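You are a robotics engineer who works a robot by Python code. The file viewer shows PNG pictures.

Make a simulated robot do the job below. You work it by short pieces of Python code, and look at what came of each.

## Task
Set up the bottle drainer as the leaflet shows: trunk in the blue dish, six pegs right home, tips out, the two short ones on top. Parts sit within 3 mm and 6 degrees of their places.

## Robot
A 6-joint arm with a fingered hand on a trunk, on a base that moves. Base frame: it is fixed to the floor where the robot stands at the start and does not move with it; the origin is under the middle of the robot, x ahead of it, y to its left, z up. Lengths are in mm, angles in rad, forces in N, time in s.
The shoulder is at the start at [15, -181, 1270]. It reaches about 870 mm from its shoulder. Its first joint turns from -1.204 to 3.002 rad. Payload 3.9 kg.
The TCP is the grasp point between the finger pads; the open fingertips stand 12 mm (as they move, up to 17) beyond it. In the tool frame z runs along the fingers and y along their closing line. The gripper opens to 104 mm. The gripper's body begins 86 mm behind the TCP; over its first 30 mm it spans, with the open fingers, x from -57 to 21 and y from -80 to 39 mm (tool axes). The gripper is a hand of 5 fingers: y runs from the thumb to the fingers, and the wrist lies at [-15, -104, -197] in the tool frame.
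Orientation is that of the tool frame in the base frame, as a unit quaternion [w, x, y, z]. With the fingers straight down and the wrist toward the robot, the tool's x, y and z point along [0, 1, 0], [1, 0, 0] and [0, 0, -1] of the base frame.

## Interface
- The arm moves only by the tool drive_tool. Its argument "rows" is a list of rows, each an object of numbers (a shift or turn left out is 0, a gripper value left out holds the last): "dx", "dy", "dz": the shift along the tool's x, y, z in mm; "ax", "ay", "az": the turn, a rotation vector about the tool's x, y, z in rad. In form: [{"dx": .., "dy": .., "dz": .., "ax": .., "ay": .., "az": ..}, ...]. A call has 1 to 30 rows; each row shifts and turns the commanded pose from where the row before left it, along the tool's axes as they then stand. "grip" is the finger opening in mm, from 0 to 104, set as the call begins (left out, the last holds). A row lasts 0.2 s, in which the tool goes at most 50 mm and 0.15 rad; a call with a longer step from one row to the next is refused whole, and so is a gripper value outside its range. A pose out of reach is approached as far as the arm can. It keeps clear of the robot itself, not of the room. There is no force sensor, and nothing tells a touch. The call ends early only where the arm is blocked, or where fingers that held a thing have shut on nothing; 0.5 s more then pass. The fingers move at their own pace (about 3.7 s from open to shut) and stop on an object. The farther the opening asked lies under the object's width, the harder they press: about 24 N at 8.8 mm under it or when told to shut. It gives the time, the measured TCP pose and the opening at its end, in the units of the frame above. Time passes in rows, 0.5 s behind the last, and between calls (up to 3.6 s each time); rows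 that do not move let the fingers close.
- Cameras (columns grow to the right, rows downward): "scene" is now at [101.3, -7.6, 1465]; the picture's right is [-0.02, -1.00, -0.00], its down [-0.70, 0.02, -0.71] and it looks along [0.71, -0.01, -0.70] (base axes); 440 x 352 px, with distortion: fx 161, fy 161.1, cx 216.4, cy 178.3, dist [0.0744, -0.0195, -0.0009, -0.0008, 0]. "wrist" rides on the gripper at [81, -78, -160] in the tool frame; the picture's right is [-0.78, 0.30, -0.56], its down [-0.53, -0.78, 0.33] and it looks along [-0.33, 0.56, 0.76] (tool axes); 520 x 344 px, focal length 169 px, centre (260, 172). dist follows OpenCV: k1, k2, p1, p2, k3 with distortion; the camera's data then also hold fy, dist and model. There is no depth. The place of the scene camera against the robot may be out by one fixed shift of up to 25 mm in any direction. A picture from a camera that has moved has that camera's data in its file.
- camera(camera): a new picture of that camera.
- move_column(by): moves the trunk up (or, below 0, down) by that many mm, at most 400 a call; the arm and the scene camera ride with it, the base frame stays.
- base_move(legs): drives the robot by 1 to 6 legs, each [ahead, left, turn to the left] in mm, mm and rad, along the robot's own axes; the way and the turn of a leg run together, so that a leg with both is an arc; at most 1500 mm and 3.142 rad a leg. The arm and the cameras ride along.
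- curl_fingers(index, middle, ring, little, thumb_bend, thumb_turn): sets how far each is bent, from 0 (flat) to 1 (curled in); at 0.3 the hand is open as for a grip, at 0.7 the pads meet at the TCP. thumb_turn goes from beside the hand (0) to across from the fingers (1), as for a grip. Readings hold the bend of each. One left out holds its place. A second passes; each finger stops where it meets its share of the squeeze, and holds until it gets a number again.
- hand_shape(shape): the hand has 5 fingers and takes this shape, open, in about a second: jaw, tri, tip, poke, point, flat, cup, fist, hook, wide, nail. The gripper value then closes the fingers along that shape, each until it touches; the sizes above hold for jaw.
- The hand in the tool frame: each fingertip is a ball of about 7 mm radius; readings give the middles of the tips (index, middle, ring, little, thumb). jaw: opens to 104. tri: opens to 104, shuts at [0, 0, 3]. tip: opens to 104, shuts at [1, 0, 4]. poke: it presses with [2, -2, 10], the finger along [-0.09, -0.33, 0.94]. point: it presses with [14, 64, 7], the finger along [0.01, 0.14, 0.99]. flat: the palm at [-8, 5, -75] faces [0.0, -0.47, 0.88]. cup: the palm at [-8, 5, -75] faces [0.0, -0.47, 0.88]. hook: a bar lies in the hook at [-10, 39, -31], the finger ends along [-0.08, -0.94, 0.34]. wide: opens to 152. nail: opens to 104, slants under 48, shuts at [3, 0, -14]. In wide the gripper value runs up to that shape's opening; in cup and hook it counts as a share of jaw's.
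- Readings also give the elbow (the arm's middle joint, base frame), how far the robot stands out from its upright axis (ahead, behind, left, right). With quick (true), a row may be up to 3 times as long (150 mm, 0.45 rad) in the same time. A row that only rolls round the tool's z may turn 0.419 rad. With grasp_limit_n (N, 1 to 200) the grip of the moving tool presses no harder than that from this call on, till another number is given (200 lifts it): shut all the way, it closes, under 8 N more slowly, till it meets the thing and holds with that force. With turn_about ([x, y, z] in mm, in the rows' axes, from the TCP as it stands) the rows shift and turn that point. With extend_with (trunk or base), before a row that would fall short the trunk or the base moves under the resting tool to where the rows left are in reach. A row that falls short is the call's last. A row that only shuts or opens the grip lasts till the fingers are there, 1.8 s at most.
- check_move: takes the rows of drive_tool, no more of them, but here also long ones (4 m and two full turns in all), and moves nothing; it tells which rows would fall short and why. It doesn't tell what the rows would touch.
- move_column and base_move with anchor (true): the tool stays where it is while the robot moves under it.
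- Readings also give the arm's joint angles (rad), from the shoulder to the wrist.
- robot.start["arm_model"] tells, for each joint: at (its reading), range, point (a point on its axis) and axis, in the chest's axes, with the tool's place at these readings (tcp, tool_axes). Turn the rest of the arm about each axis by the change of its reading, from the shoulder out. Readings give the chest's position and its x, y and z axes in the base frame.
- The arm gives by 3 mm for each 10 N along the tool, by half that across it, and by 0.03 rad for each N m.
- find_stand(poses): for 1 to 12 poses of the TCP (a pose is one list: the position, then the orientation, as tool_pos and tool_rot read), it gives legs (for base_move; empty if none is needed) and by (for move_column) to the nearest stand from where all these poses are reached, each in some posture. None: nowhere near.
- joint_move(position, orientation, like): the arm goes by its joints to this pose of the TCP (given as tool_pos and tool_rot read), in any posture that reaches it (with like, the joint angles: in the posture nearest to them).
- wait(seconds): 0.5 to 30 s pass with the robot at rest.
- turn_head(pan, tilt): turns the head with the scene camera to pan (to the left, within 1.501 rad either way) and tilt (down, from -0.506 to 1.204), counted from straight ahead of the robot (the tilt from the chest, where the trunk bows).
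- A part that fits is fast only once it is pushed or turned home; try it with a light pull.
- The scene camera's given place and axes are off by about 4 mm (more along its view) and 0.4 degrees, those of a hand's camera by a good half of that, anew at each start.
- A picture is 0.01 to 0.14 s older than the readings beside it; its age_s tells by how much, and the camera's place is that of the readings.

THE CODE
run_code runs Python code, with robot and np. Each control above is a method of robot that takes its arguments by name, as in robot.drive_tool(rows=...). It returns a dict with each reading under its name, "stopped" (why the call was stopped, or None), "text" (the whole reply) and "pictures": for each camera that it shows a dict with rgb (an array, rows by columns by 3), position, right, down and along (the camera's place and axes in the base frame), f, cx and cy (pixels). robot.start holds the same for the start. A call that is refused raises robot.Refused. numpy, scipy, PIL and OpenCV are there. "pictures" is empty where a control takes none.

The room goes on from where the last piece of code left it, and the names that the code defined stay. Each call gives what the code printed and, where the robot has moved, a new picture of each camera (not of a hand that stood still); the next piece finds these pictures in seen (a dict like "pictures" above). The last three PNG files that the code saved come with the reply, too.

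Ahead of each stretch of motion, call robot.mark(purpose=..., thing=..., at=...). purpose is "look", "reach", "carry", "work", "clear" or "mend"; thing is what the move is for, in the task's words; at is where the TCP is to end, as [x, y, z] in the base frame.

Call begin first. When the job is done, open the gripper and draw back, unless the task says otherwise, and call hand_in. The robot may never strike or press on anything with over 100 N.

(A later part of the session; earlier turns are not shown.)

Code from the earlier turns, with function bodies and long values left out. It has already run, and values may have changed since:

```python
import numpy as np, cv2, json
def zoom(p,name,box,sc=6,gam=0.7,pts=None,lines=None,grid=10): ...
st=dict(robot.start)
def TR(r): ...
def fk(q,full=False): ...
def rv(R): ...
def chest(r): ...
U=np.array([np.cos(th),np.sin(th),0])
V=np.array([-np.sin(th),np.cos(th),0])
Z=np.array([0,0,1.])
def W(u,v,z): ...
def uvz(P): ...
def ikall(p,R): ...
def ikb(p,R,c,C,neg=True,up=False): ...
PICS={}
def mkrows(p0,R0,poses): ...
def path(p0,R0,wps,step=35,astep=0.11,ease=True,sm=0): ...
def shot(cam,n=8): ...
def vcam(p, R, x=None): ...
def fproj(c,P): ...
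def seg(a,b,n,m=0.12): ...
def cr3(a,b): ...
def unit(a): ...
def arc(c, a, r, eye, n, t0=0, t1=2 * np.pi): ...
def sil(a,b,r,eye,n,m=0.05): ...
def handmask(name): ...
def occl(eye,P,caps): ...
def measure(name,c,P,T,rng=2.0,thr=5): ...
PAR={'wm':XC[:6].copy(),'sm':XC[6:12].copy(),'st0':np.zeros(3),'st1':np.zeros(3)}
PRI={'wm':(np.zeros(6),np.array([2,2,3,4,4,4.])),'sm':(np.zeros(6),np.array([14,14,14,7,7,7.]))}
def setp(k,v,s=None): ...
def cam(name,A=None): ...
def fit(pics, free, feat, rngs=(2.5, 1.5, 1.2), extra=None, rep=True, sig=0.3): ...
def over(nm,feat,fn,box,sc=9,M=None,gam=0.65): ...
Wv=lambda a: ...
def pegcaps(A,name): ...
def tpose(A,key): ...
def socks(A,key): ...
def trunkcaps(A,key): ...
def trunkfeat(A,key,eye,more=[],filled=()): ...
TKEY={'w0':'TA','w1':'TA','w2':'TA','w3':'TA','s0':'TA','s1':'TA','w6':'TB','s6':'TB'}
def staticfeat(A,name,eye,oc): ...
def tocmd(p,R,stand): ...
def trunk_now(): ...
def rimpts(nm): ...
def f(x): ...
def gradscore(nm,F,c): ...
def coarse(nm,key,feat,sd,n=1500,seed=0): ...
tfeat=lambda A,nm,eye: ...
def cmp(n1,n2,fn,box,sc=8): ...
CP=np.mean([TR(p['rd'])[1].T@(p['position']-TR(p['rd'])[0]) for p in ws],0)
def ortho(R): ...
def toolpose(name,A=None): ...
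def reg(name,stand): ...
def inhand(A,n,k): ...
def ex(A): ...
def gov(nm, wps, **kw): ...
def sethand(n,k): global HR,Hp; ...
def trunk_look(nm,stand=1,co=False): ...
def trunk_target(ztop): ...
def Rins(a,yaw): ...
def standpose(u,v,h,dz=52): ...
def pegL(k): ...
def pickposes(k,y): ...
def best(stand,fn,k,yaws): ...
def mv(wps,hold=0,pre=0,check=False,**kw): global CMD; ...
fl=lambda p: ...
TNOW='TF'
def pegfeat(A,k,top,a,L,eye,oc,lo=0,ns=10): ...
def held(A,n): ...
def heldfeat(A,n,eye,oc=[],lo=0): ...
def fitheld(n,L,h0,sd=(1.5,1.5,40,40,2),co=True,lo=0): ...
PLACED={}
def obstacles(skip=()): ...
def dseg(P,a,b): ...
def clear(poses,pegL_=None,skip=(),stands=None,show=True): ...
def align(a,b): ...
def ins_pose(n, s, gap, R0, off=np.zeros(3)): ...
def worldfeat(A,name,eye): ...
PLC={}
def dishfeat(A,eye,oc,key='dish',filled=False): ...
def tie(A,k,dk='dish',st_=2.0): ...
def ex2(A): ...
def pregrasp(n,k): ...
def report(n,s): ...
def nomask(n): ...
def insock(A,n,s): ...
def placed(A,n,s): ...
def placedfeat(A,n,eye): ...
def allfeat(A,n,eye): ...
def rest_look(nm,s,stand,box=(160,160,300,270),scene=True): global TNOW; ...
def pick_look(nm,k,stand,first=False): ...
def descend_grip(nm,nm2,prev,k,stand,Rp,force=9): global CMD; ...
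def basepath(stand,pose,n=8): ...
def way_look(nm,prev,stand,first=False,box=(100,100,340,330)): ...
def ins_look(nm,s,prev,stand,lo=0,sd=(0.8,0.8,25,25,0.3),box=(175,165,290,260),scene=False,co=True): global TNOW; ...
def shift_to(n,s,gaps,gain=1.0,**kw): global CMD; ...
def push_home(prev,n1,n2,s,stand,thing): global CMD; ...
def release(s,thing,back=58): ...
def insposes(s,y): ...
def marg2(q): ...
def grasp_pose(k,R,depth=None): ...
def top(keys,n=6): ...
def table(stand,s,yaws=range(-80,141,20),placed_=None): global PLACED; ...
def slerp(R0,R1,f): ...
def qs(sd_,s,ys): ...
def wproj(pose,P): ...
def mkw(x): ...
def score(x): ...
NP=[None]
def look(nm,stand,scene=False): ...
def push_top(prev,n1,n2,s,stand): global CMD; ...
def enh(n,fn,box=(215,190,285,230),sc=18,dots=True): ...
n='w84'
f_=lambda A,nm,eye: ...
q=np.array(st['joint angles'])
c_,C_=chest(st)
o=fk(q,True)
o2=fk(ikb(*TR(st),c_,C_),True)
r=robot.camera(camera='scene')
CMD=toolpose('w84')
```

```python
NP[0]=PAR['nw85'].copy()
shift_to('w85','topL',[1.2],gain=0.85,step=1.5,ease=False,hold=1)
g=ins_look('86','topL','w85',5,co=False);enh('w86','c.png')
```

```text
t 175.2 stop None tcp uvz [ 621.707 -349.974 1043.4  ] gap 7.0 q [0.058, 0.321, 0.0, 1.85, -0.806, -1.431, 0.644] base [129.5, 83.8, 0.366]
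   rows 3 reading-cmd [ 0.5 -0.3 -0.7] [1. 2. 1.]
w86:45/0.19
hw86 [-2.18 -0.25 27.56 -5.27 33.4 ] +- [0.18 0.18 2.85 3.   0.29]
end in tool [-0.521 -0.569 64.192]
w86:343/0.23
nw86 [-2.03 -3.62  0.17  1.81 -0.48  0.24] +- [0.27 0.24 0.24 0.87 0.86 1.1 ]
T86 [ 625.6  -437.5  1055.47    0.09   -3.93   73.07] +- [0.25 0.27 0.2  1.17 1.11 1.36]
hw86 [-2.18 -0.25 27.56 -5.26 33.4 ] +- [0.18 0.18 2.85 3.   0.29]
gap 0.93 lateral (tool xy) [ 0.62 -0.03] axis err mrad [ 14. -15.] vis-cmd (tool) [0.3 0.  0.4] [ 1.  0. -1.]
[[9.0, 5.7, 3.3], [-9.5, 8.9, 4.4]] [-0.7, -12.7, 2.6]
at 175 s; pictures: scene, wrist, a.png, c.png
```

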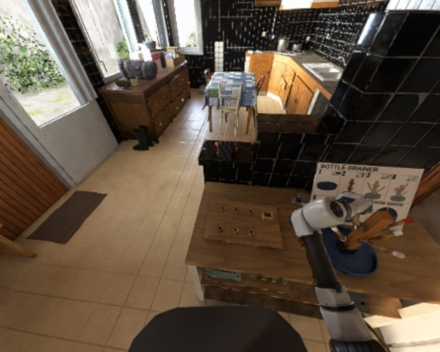

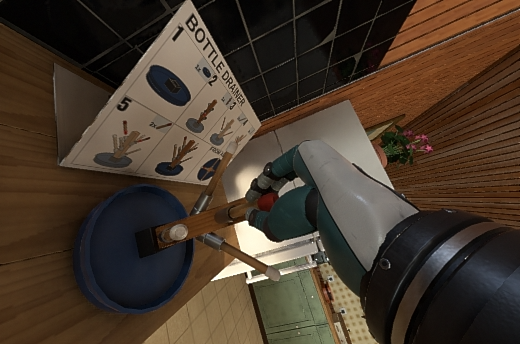

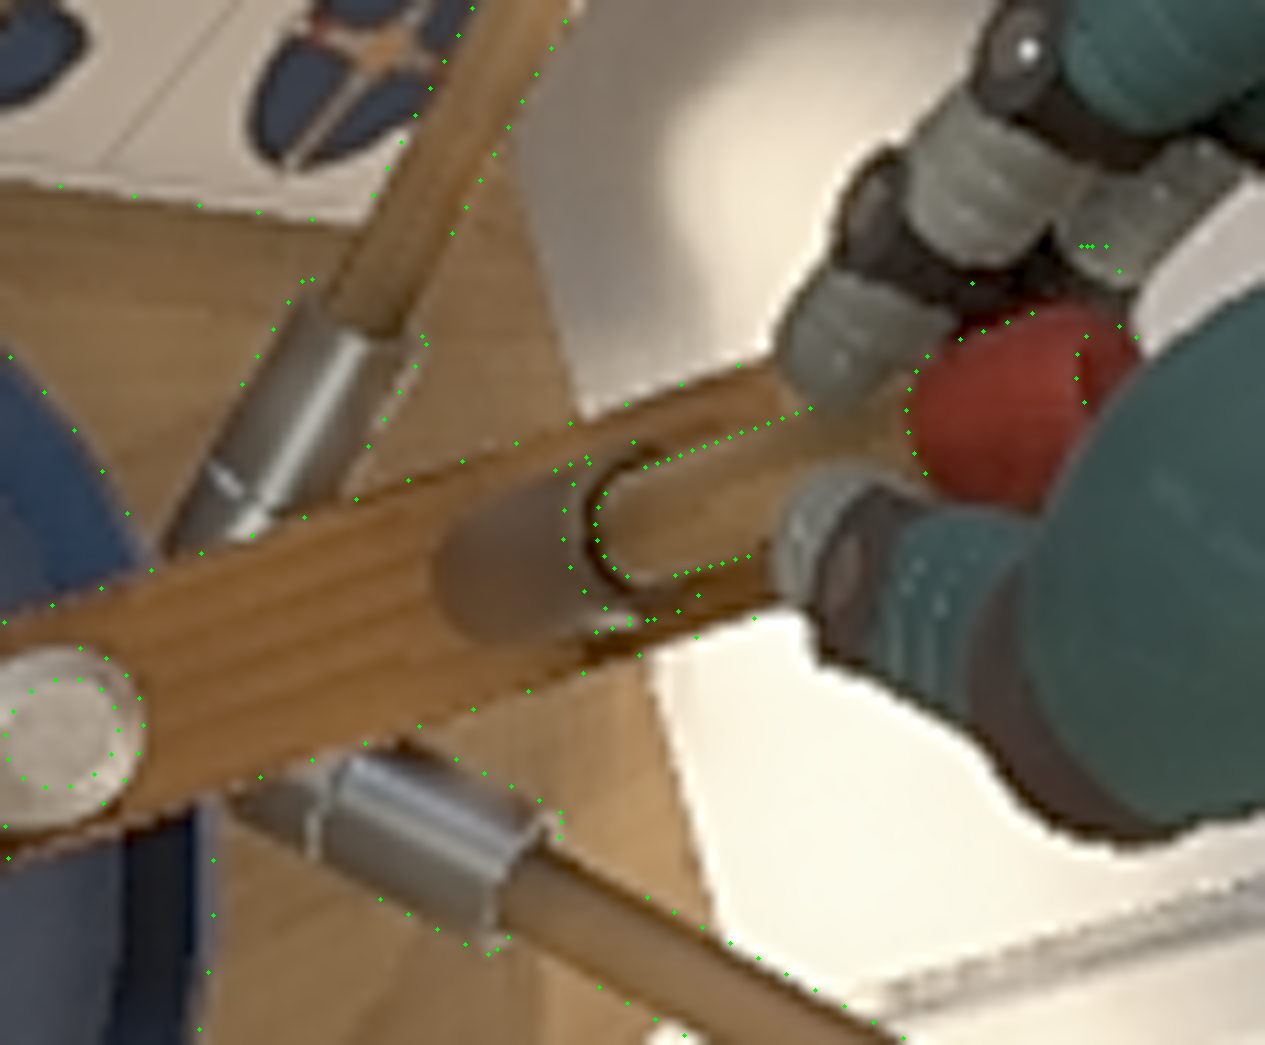

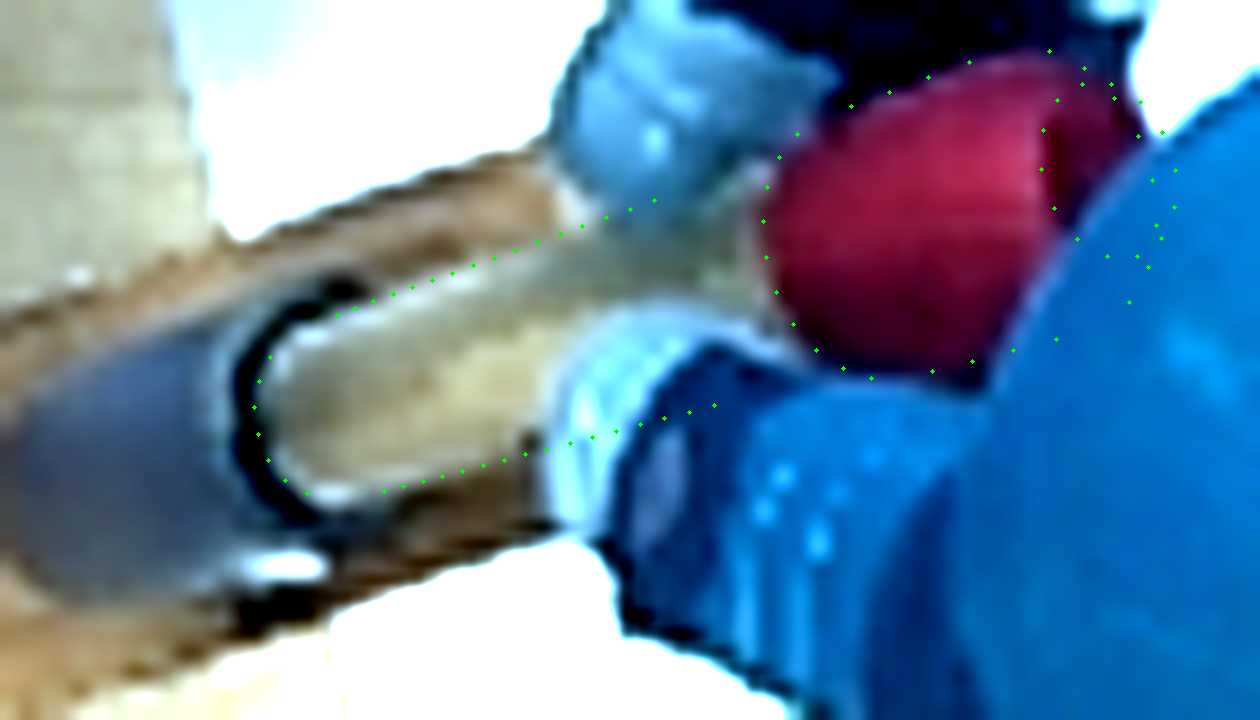

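```python
s='topL';robot.mark(purpose='work',thing='short peg',at=fl(ins_pose('w86',s,-29,toolpose('w86')[1])[0]))
shift_to('w86',s,[-1,-6],gain=0.7,step=2.3,ease=False)
g=ins_look('87',s,'w86',5,lo=30,sd=(0.6,0.6,20,20,3))
if g>-4 or abs(PAR['hw87'][4]-PAR['hw86'][4])>2: print('NOT IN')
else:
    CMD=toolpose('w87');mv([ins_pose('w87',s,-18,CMD[1]),ins_pose('w87',s,-34.5,CMD[1])],step=5,hold=1)
    ins_look('88',s,'w87',5,lo=36,sd=(0.6,0.6,20,20,4),scene=True)
```

```text
t 176.4 stop None tcp uvz [ 623.476 -354.824 1038.4  ] gap 7.0 q [0.047, 0.337, 0.0, 1.836, -0.796, -1.421, 0.667] base [129.5, 83.8, 0.366]
   rows 4 reading-cmd [ 1.9 -0.4 -0.1] [0. 1. 0.]
w87:28/0.22
hw87 [-2.37 -0.45 23.   -6.5  33.28] +- [ 0.4   0.41 11.12 11.68  0.9 ]
end in tool [-0.984 -0.839 64.32 ]
w87:333/0.25
nw87 [-1.26 -2.84  1.34  1.35 -2.05 -2.27] +- [0.27 0.25 0.23 0.92 0.87 1.15]
T87 [ 625.56 -437.56 1055.37    0.5    -4.04   73.3 ] +- [0.25 0.29 0.19 1.26 1.15 1.41]
hw87 [-2.3  -0.48 27.39 -8.88 33.22] +- [0.37 0.38 7.29 7.51 0.88]
gap -6.07 lateral (tool xy) [-0.13  0.18] axis err mrad [ 14. -18.] vis-cmd (tool) [-0.2  0.6 -0. ] [-0. -0.  1.]
[[9.0, 5.7, 3.3], [-9.5, 8.9, 4.4]] [-0.7, -12.7, 2.6]
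t 178.4 stop None tcp uvz [ 623.48  -371.357 1017.4  ] gap 8.1 q [0.009, 0.372, 0.0, 1.772, -0.806, -1.36, 0.75] base [129.5, 83.9, 0.366]
   rows 8 reading-cmd [0.6 0.3 1.4] [-8. -3.  1.]
w88:23/0.15
hw88 [-2.24 -0.14 14.82 -4.11 34.21] +- [ 0.4   0.42 11.39 12.13  0.93]
end in tool [-1.357 -0.384 63.401]
w88:346/0.24
nw88 [-2.46 -3.15 -0.12  0.98  1.18 -1.89] +- [0.22 0.26 0.22 1.01 0.8  1.22]
T88 [ 625.64 -439.46 1055.25    6.18   -3.46   74.45] +- [0.23 0.29 0.18 1.29 1.04 1.4 ]
hw88 [-2.08 -0.23 20.84 -6.35 34.22] +- [0.35 0.36 9.25 9.66 0.92]
gap -29.89 lateral (tool xy) [-0.55  0.15] axis err mrad [-16.  10.] vis-cmd (tool) [-1.   0.2 -2.7] [-4. -5.  2.]
[[8.8, 5.2, 3.8], [-9.7, 9.0, 3.0]] [-0.2, -12.3, 1.7]
at 178 s; pictures: scene, wrist, a.png
```

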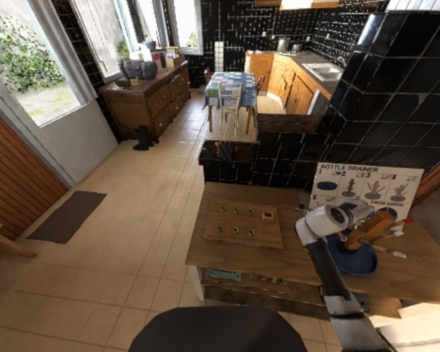

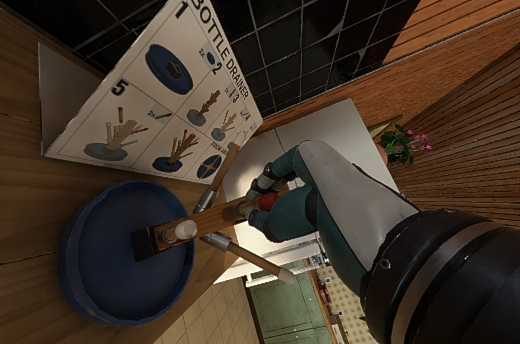

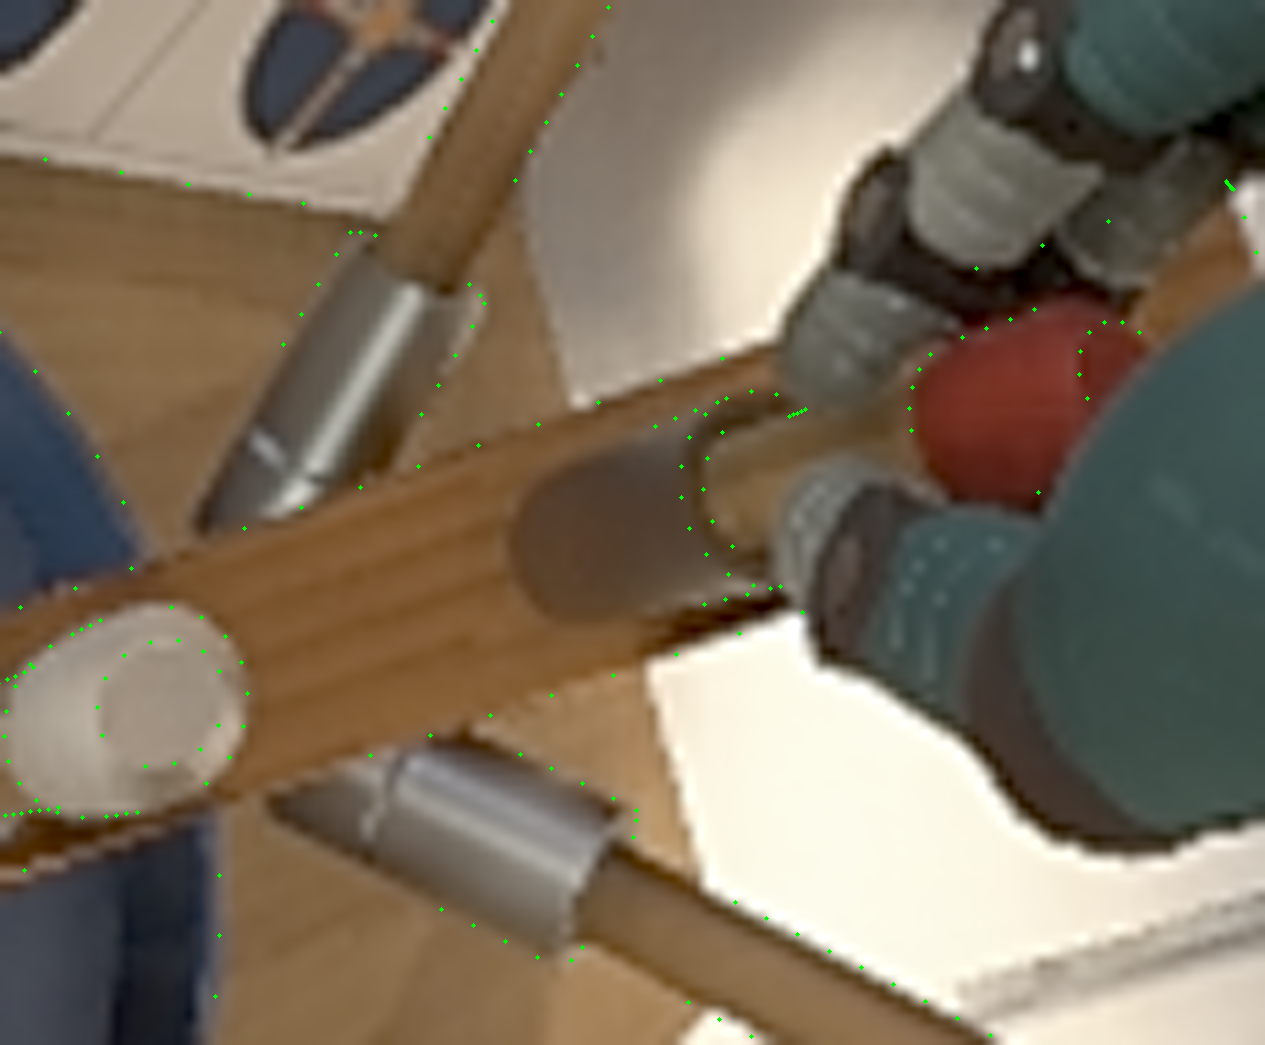

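```python
release('topL','short peg',64)
n=rest_look('89','topL',5)
CMD=toolpose(n);SK=socks(PAR,TNOW);hm=handmask('w89');print(hm.shape)
for pos,y,tl in[((560,-260,1120),-60,0.3),((540,-270,1130),-50,0.2),((520,-290,1130),-45,0.15),((580,-250,1130),-60,0.1),((500,-280,1100),-40,0.2)]:
  for a_ in(unit(Z+tl*V),unit(Z+tl*V-0.3*U)):
    pose=(W(*pos),Rins(a_,np.radians(y)));px=[wproj(pose,SK[s][0]+SK[s][1]*(62 if s[0]=='t' else 100)) for s in('topL','topR','midN','midF','lowL','lowR')]
    print(pos,y,uvz(a_).round(2),uvz(pose[0]+pose[1]@CP).round(),[(int(p[0]),int(p[1]),'H' if not(0<=p[1]<344 and 0<=p[0]<520) or hm[int(p[1]),int(p[0])] else '') for p in px])
```

```text
t 180.2 stop None tcp uvz [ 622.757 -370.394 1016.5  ] gap 34.5 q [0.01, 0.367, 0.0, 1.773, -0.808, -1.361, 0.745] base [129.5, 83.8, 0.366]
   rows 4 reading-cmd [-0.  -0.3 -1.4] [-6.  1.  1.]
t 181.6 stop None tcp uvz [ 619.127 -329.55  1067.3  ] gap 34.5 q [0.094, 0.248, 0.0, 1.895, -0.887, -1.454, 0.555] base [129.5, 83.8, 0.366]
   rows 4 reading-cmd [-0.4  0.  -0. ] [-6.  1.  1.]
w89:347/0.25
nw89 [-1.99 -3.85  1.89  0.81 -0.65 -1.69] +- [0.33 0.27 0.26 0.91 0.91 1.13]
T89 [ 625.68 -438.15 1055.36    0.68   -2.99   74.71] +- [0.26 0.29 0.21 1.17 1.1  1.49]
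ptopL [29.3   2.35 27.97] +- [ 1.87  2.38 14.37]
(344, 520)
(560, -260, 1120) -60 [0.   0.29 0.96] [ 591. -111. 1242.] [(234, 168, ''), (269, 147, ''), (272, 199, 'H'), (220, 121, ''), (201, 190, ''), (252, 158, '')]
(560, -260, 1120) -60 [-0.28  0.28  0.92] [ 550. -111. 1246.] [(238, 183, ''), (272, 160, 'H'), (286, 209, 'H'), (221, 146, ''), (213, 212, ''), (260, 176, 'H')]
(540, -270, 1130) -50 [0.   0.2  0.98] [ 552. -130. 1265.] [(236, 162, ''), (279, 149, 'H'), (274, 201, 'H'), (233, 119, ''), (204, 181, ''), (263, 160, '')]
(540, -270, 1130) -50 [-0.28  0.19  0.94] [ 509. -130. 1263.] [(237, 180, ''), (279, 164, 'H'), (285, 215, 'H'), (230, 145, ''), (211, 206, ''), (267, 179, 'H')]
(520, -290, 1130) -45 [0.   0.15 0.99] [ 522. -156. 1272.] [(231, 154, ''), (281, 147, 'H'), (272, 199, 'H'), (235, 113, ''), (200, 172, ''), (266, 158, 'H')]
(520, -290, 1130) -45 [-0.28  0.14  0.95] [ 479. -157. 1266.] [(230, 174, ''), (279, 163, 'H'), (279, 214, 'H'), (230, 141, ''), (204, 199, ''), (268, 179, 'H')]
(580, -250, 1130) -60 [-0.   0.1  1. ] [ 611. -127. 1278.] [(251, 171, ''), (288, 143, 'H'), (290, 197, 'H'), (239, 121, ''), (222, 189, ''), (272, 153, 'H')]
(580, -250, 1130) -60 [-0.29  0.1   0.95] [ 565. -127. 1281.] [(256, 184, 'H'), (292, 155, 'H'), (305, 206, 'H'), (240, 144, ''), (234, 210, ''), (280, 169, 'H')]
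(500, -280, 1100) -40 [0.   0.2  0.98] [ 492. -139. 1235.] [(244, 140, ''), (291, 144, 'H'), (279, 193, 'H'), (249, 106, ''), (210, 158, ''), (273, 156, 'H')]
(500, -280, 1100) -40 [-0.28  0.19  0.94] [ 450. -141. 1227.] [(239, 159, ''), (285, 159, 'H'), (283, 206, 'H'), (239, 133, ''), (209, 184, ''), (272, 176, 'H')]
at 182 s; pictures: scene, wrist, a.png
```

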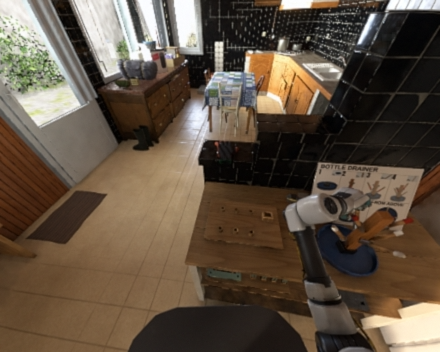

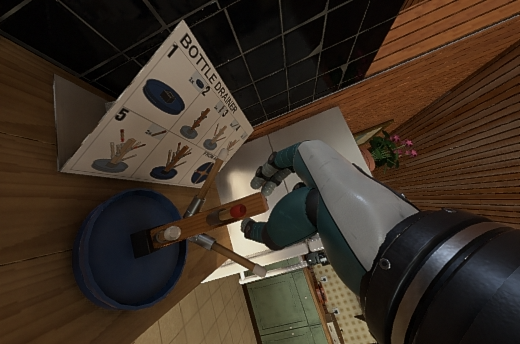

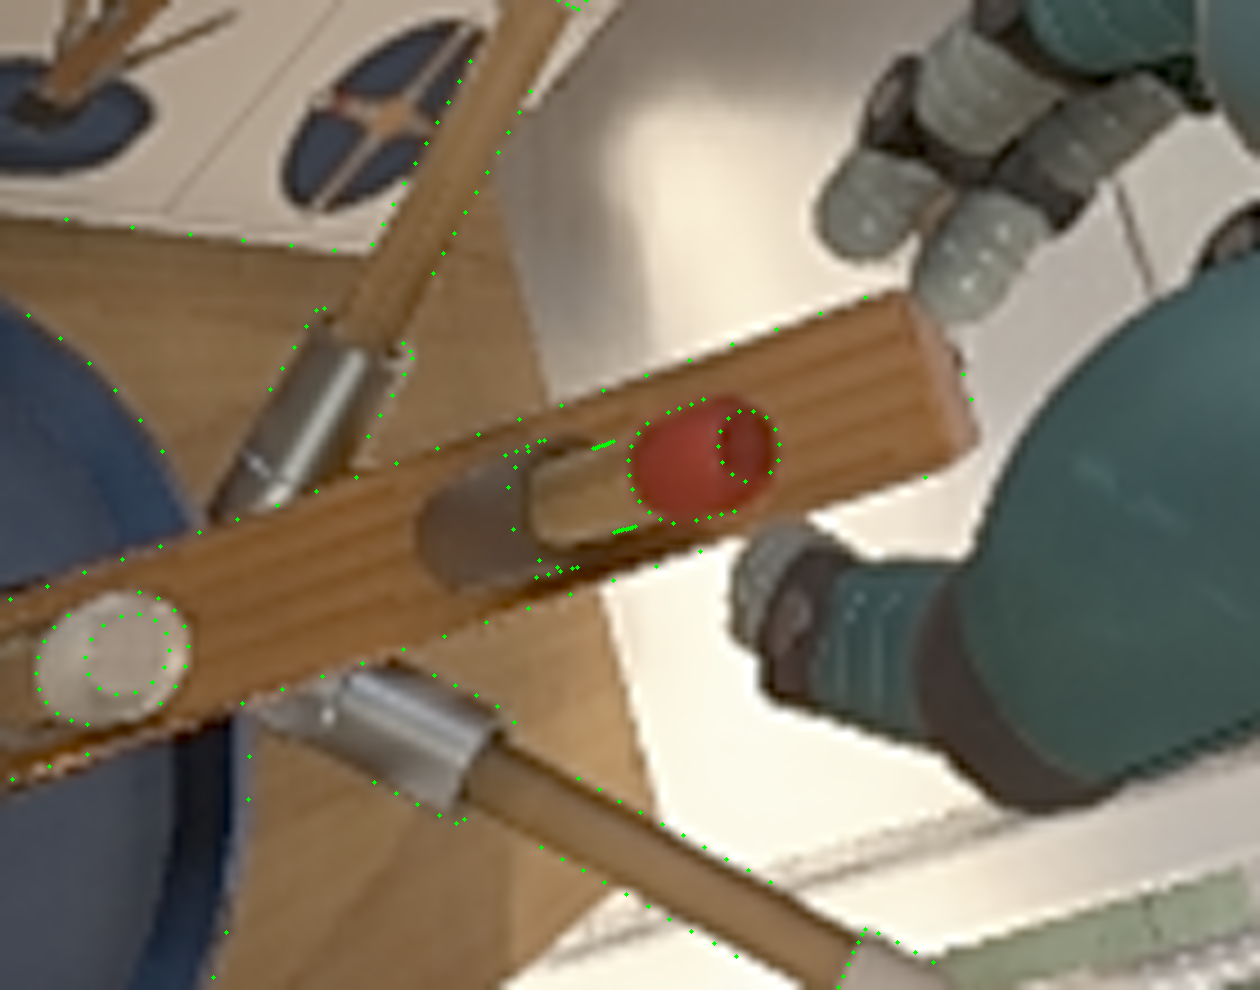

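```python
pose=(W(535,-245,1135),Rins(unit(Z+0.38*V),np.radians(-62)))
print([wproj(pose,SK[s][0]+SK[s][1]*(62 if s[0]=='t' else 100)) for s in('topL','topR','midN','midF','lowL','lowR')])
ax=SK['topL'][1];wps=[(CMD[0]+ax*45,CMD[1]),pose]
rows=mkrows(*CMD,path(*CMD,wps,sm=0.5,step=28));t_=robot.check_move(rows=rows)['text'];print(t_[:200]);clear(path(*CMD,wps,sm=0.5,step=28))
assert t_.startswith('every row is in reach')
robot.mark(purpose='clear',thing='bottle drainer',at=fl(pose[0]))
mv(wps,sm=0.5,step=28,hold=1,grip=70)
NP[0]=np.array([-2,-3.5,0.5,1,-0.5,-1.5])
n=look('90',5,True);PLC[n]=PLC['s90']=dict(PLACED);setp('T90',PAR[TNOW],[2,2,1,6,6,20]);TKEY[n]=TKEY['s90']=TNOW='T90'
M=fit([n],['nw90','T90'],allfeat,rngs=(2,1.5,1.0),extra=lambda A:tie(A,'T90',st_=6),rep=2)
over(n,allfeat,'a.png',(160,80,310,230),8,M);zoom(PICS[n],'b.png',(160,80,310,230),8,gam=0.65,grid=0);zoom(PICS['s90'],'c.png',(290,150,440,300),8,gam=0.65,grid=0)
```

```text
[array([220., 161., 329.]), array([254., 143., 477.]), array([258., 192., 426.]), array([206., 118., 404.]), array([189., 183., 346.]), array([238., 155., 537.])]
every row is in reach
fingertips at the last pose, as now bent (base frame): [[595.0, -146.0, 1137.0], [582.0, -157.0, 1140.0], [546.0, -125.0, 1187.0], [536.0, -129.0, 1196.0], [559.0, -117.0, 1124.0
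clear [((35, 0, 16), 'ptopL'), ((77, 0, 16), 'trunk'), ((91, 0, 17), 'plowL'), ((95, 0, 15), 'topL'), ((137, 0, 15), 'pmidF')] margins [ 0.25  0.21  0.17  0.12  0.07  0.02 -0.02 -0.05]
t 183.6 stop None tcp uvz [ 536.705 -245.123 1134.6  ] gap 71.7 q [0.279, -0.047, 0.0, 2.196, -1.093, -1.89, 0.49] base [129.5, 83.8, 0.366]
   rows 9 reading-cmd [ 1.7 -0.1 -0.4] [ 2. -6.  7.]
w90:325/0.26
nw90 [-2.35 -3.11  0.42  2.5  -0.4  -0.18] +- [0.66 0.42 0.57 1.06 1.51 1.12]
T90 [ 625.75 -437.58 1056.11   -0.18    0.14   74.98] +- [0.44 0.42 0.42 1.73 1.77 1.64]
at 184 s; pictures: scene, wrist, a.png, b.png, c.png
```

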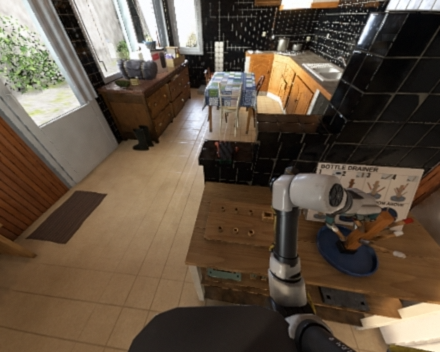

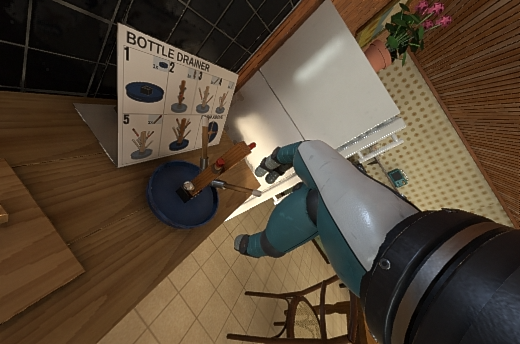

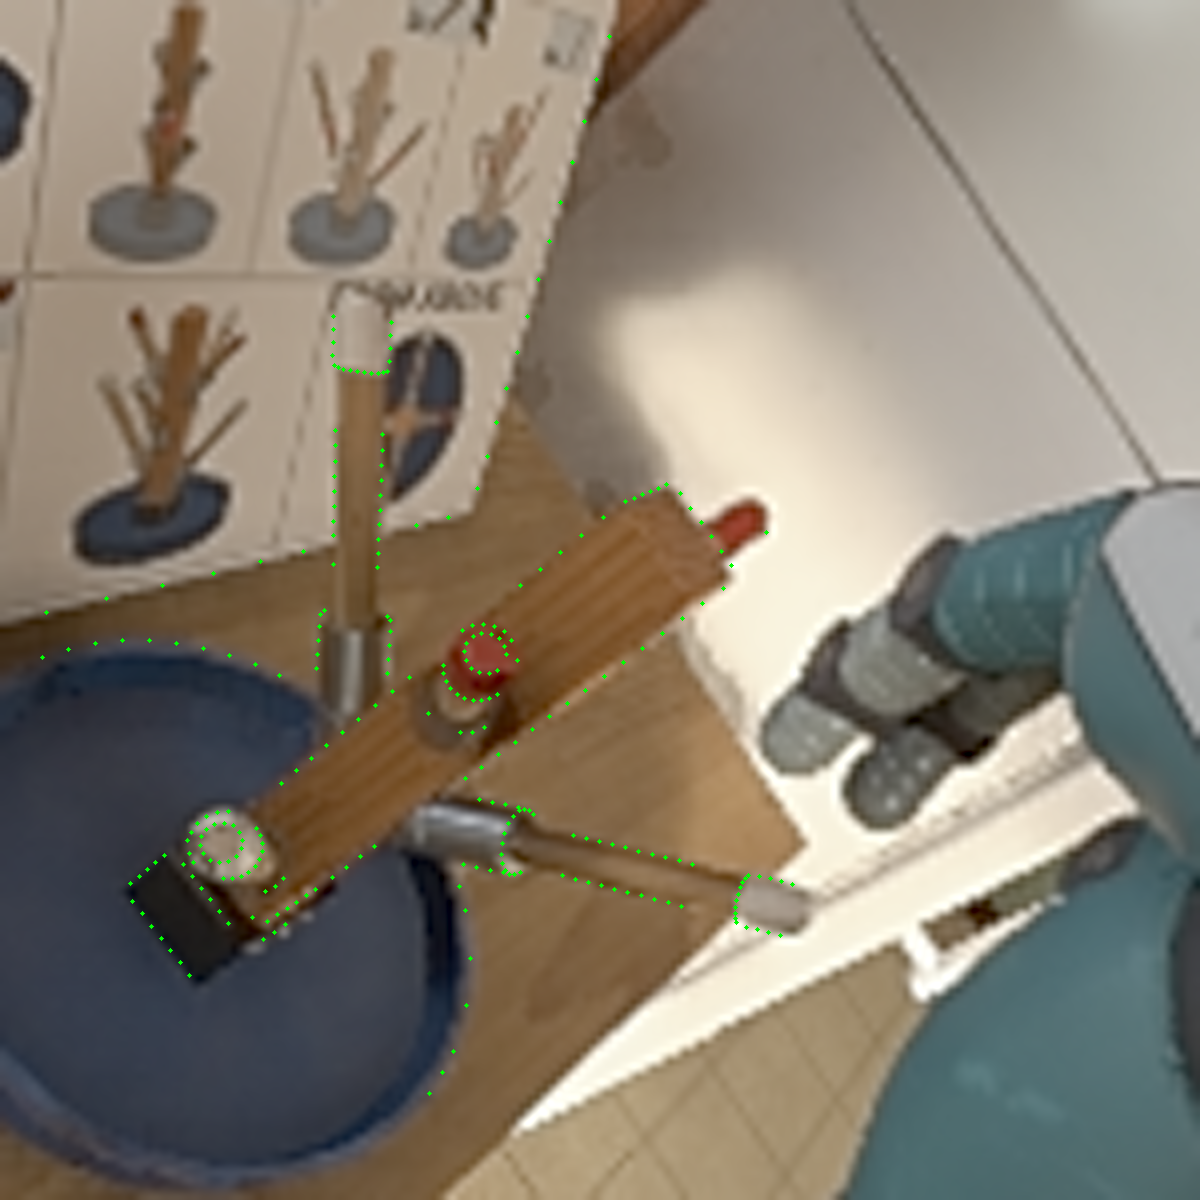

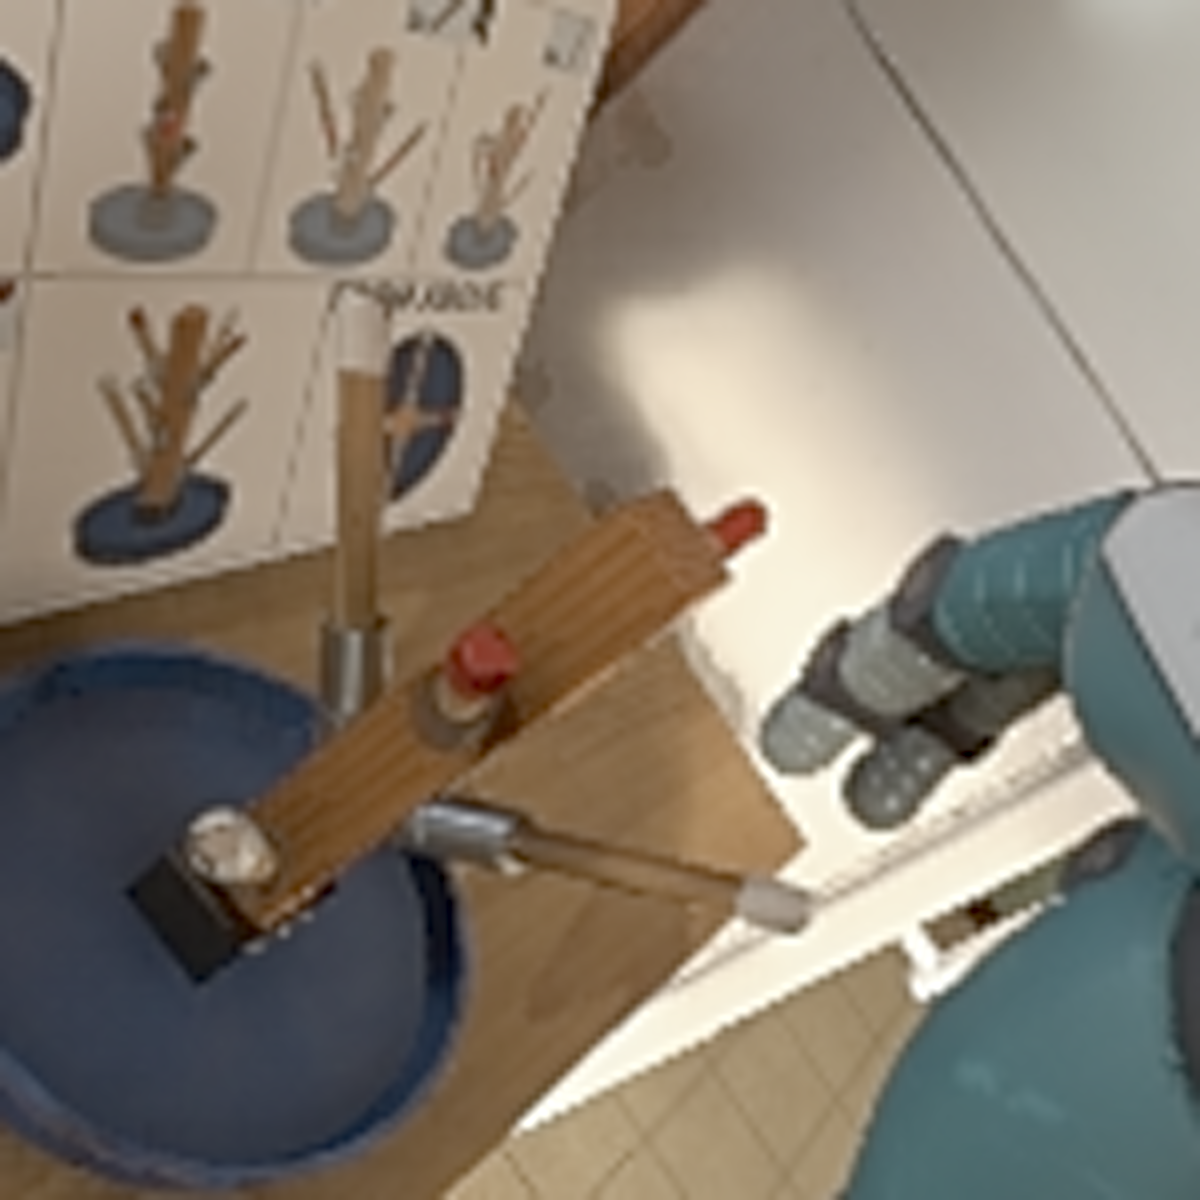

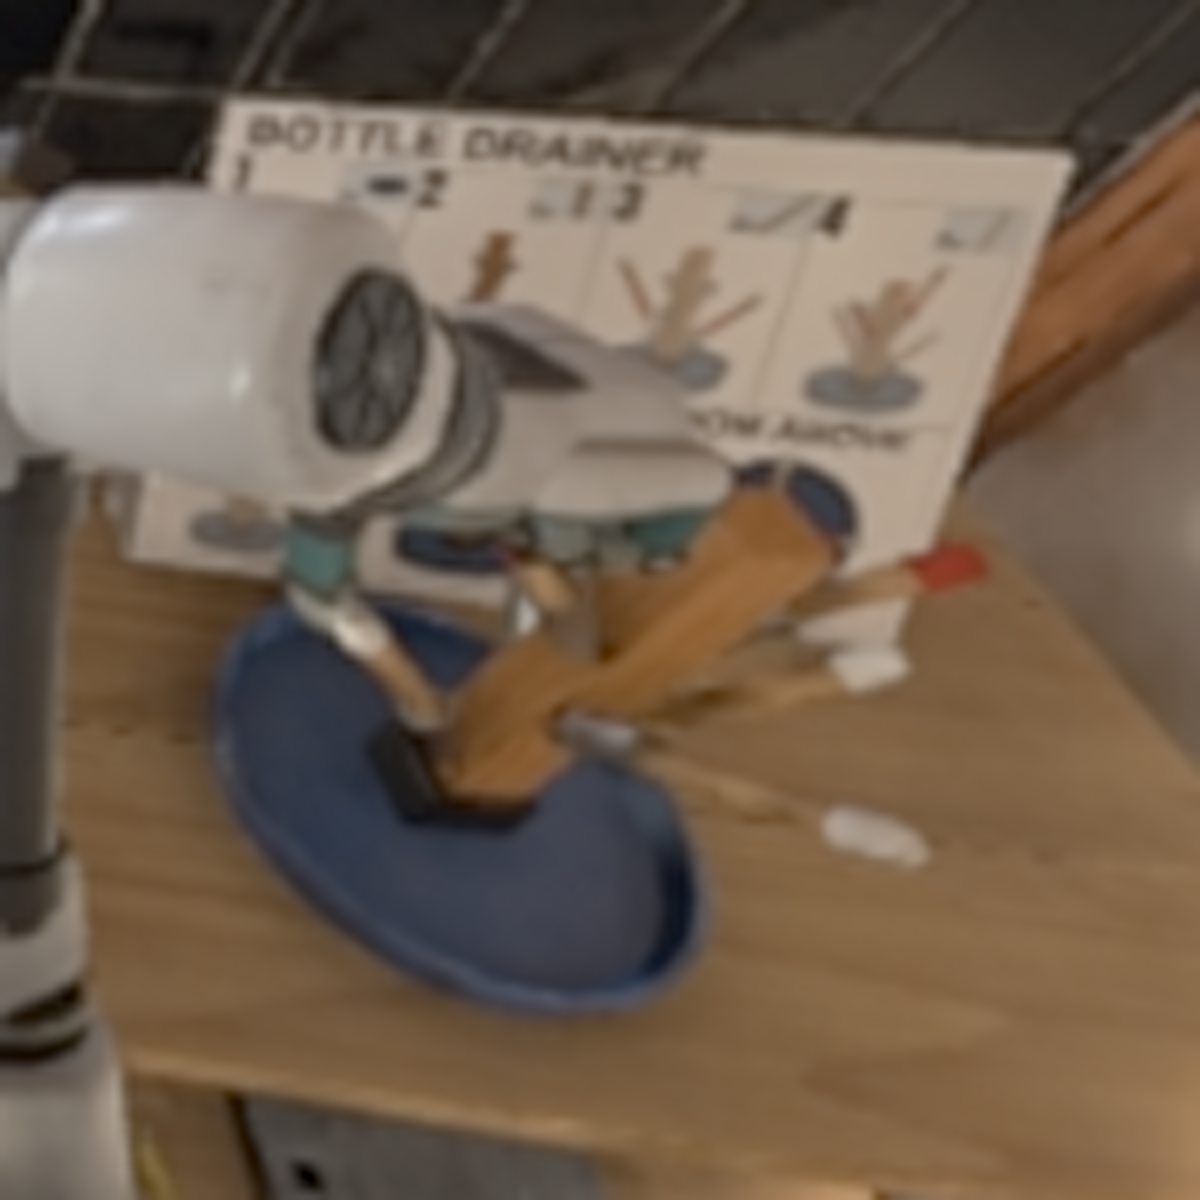

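```python
def finalfeat(A,n,eye):
    F=allfeat(A,n,eye)
    if n=='w90':
        top_,a,L=placed(A,n,'topR');rs,rc,_,_,cl,dh,rt=A['peg']
        F.append(('x1',)+sil(top_-a*14,top_-a*dh,rc,eye,4,0.15)+([],));F.append(('x2',)+arc(top_,a,rt,eye,6,-0.9,0.9)+([],))
    return F
ks=['p'+s for s in('lowL','lowR','midF','midN','topL','topR')]
for k in ks: PRI[k]=(np.array([29,0,20.]),np.array([8,30,30.]))
M=fit(['w80','w84','w87','w89','w90'],ks,finalfeat,rngs=(1.5,1.0,1.0),rep=2)
for k in ks: print(k,'depth %.1f tilt %.1f deg'%(PAR[k][0],np.degrees(np.hypot(*PAR[k][1:])*1e-3)))
print('trunk',PAR['T89'],PAR['T90'],'dish',PAR['dish'],'shoulder z',PAR['T89'][2]-PAR['trd'][1],PAR['bossh'],PAR['dishd'])
over('w90',finalfeat,'a.png',(205,130,270,180),18,M)
```

```text
w80:399/0.21 w84:347/0.22 w87:331/0.24 w89:347/0.24 w90:338/0.24
plowL [28.86 -5.98 40.63] +- [0.66 0.44 0.85]
plowR [26.01 -2.12 11.85] +- [ 3.37  3.59 22.77]
pmidF [29.12 -4.01 32.91] +- [0.09 1.09 0.93]
pmidN [28.78 -3.22 34.14] +- [0.08 1.1  0.86]
ptopL [28.87  2.29 31.27] +- [0.6  1.35 3.77]
ptopR [29.7  -2.05 35.22] +- [0.31 1.75 3.32]
plowL depth 28.9 tilt 2.4 deg
plowR depth 26.0 tilt 0.7 deg
pmidF depth 29.1 tilt 1.9 deg
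pmidN depth 28.8 tilt 2.0 deg
ptopL depth 28.9 tilt 1.8 deg
ptopR depth 29.7 tilt 2.0 deg
trunk [ 625.678 -438.149 1055.364    0.678   -2.989   74.71 ] [ 625.747 -437.575 1056.114   -0.177    0.136   74.98 ] dish [ 626.016 -437.478  830.761    4.225] shoulder z 831.7891856757983 [34.108] [ 22.299  25.494  11.736  15.736  -0.092 109.737 -18.956]
at 184 s; pictures: a.png
```

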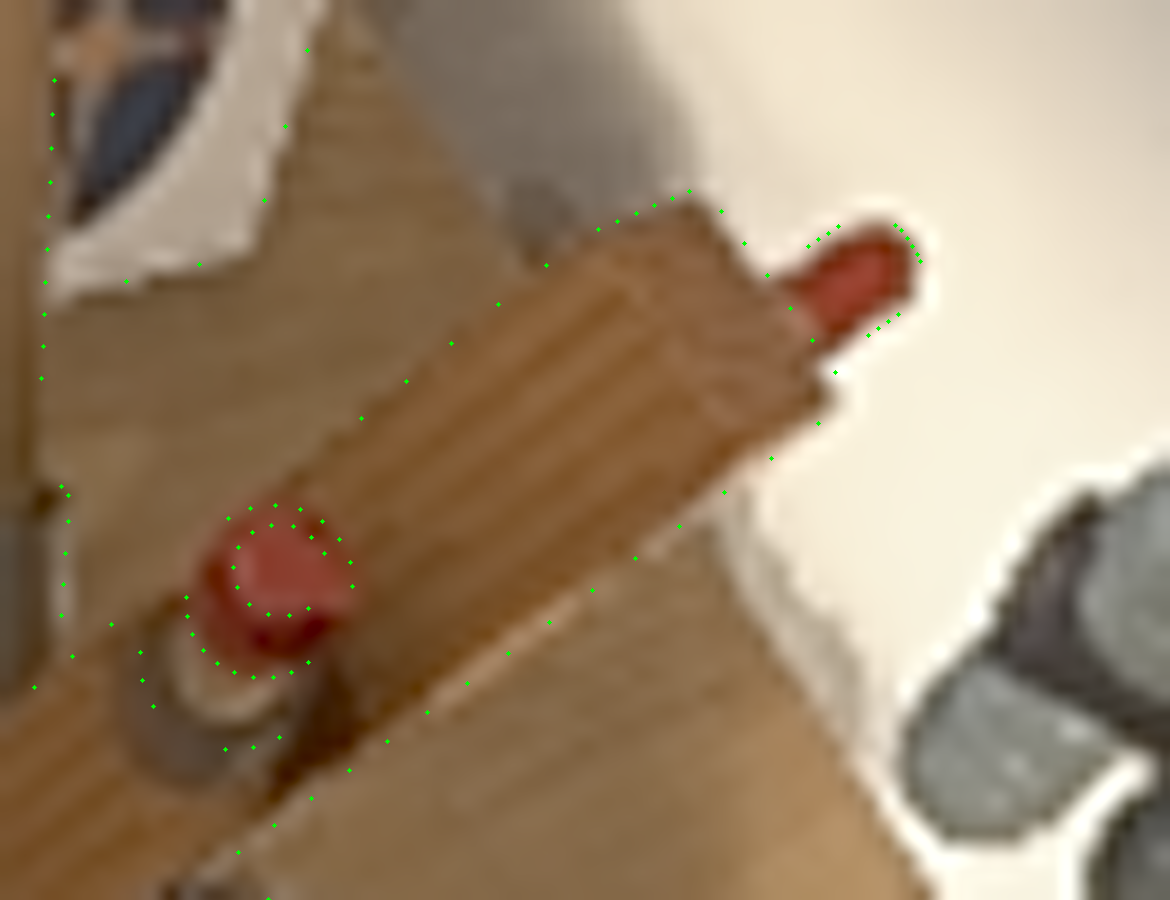

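```python
setp('plowR',[29,0,25],[8,30,30])
M=fit(['w64','w69','w73','w78','w80'],['plowR'],allfeat,rngs=(1.5,1.0,1.0),rep=2)
print(np.degrees(np.hypot(*PAR['plowR'][1:])*1e-3));clear([toolpose('w90')])
```

```text
w64:460/0.24 w69:444/0.26 w73:366/0.24 w78:339/0.27 w80:399/0.21
plowR [28.97 -8.   37.28] +- [0.13 1.17 1.16]
2.184775857647613
clear [((134, 0, 15), 'ptopL'), ((183, 0, 15), 'plowL'), ((183, 0, 15), 'trunk'), ((194, 0, 15), 'topL'), ((202, 0, 16), 'pmidN')] margins [-0.06]
at 184 s; pictures: none, as the robot has not moved
```

Request:
hand_in()

```text
Handed in.
```

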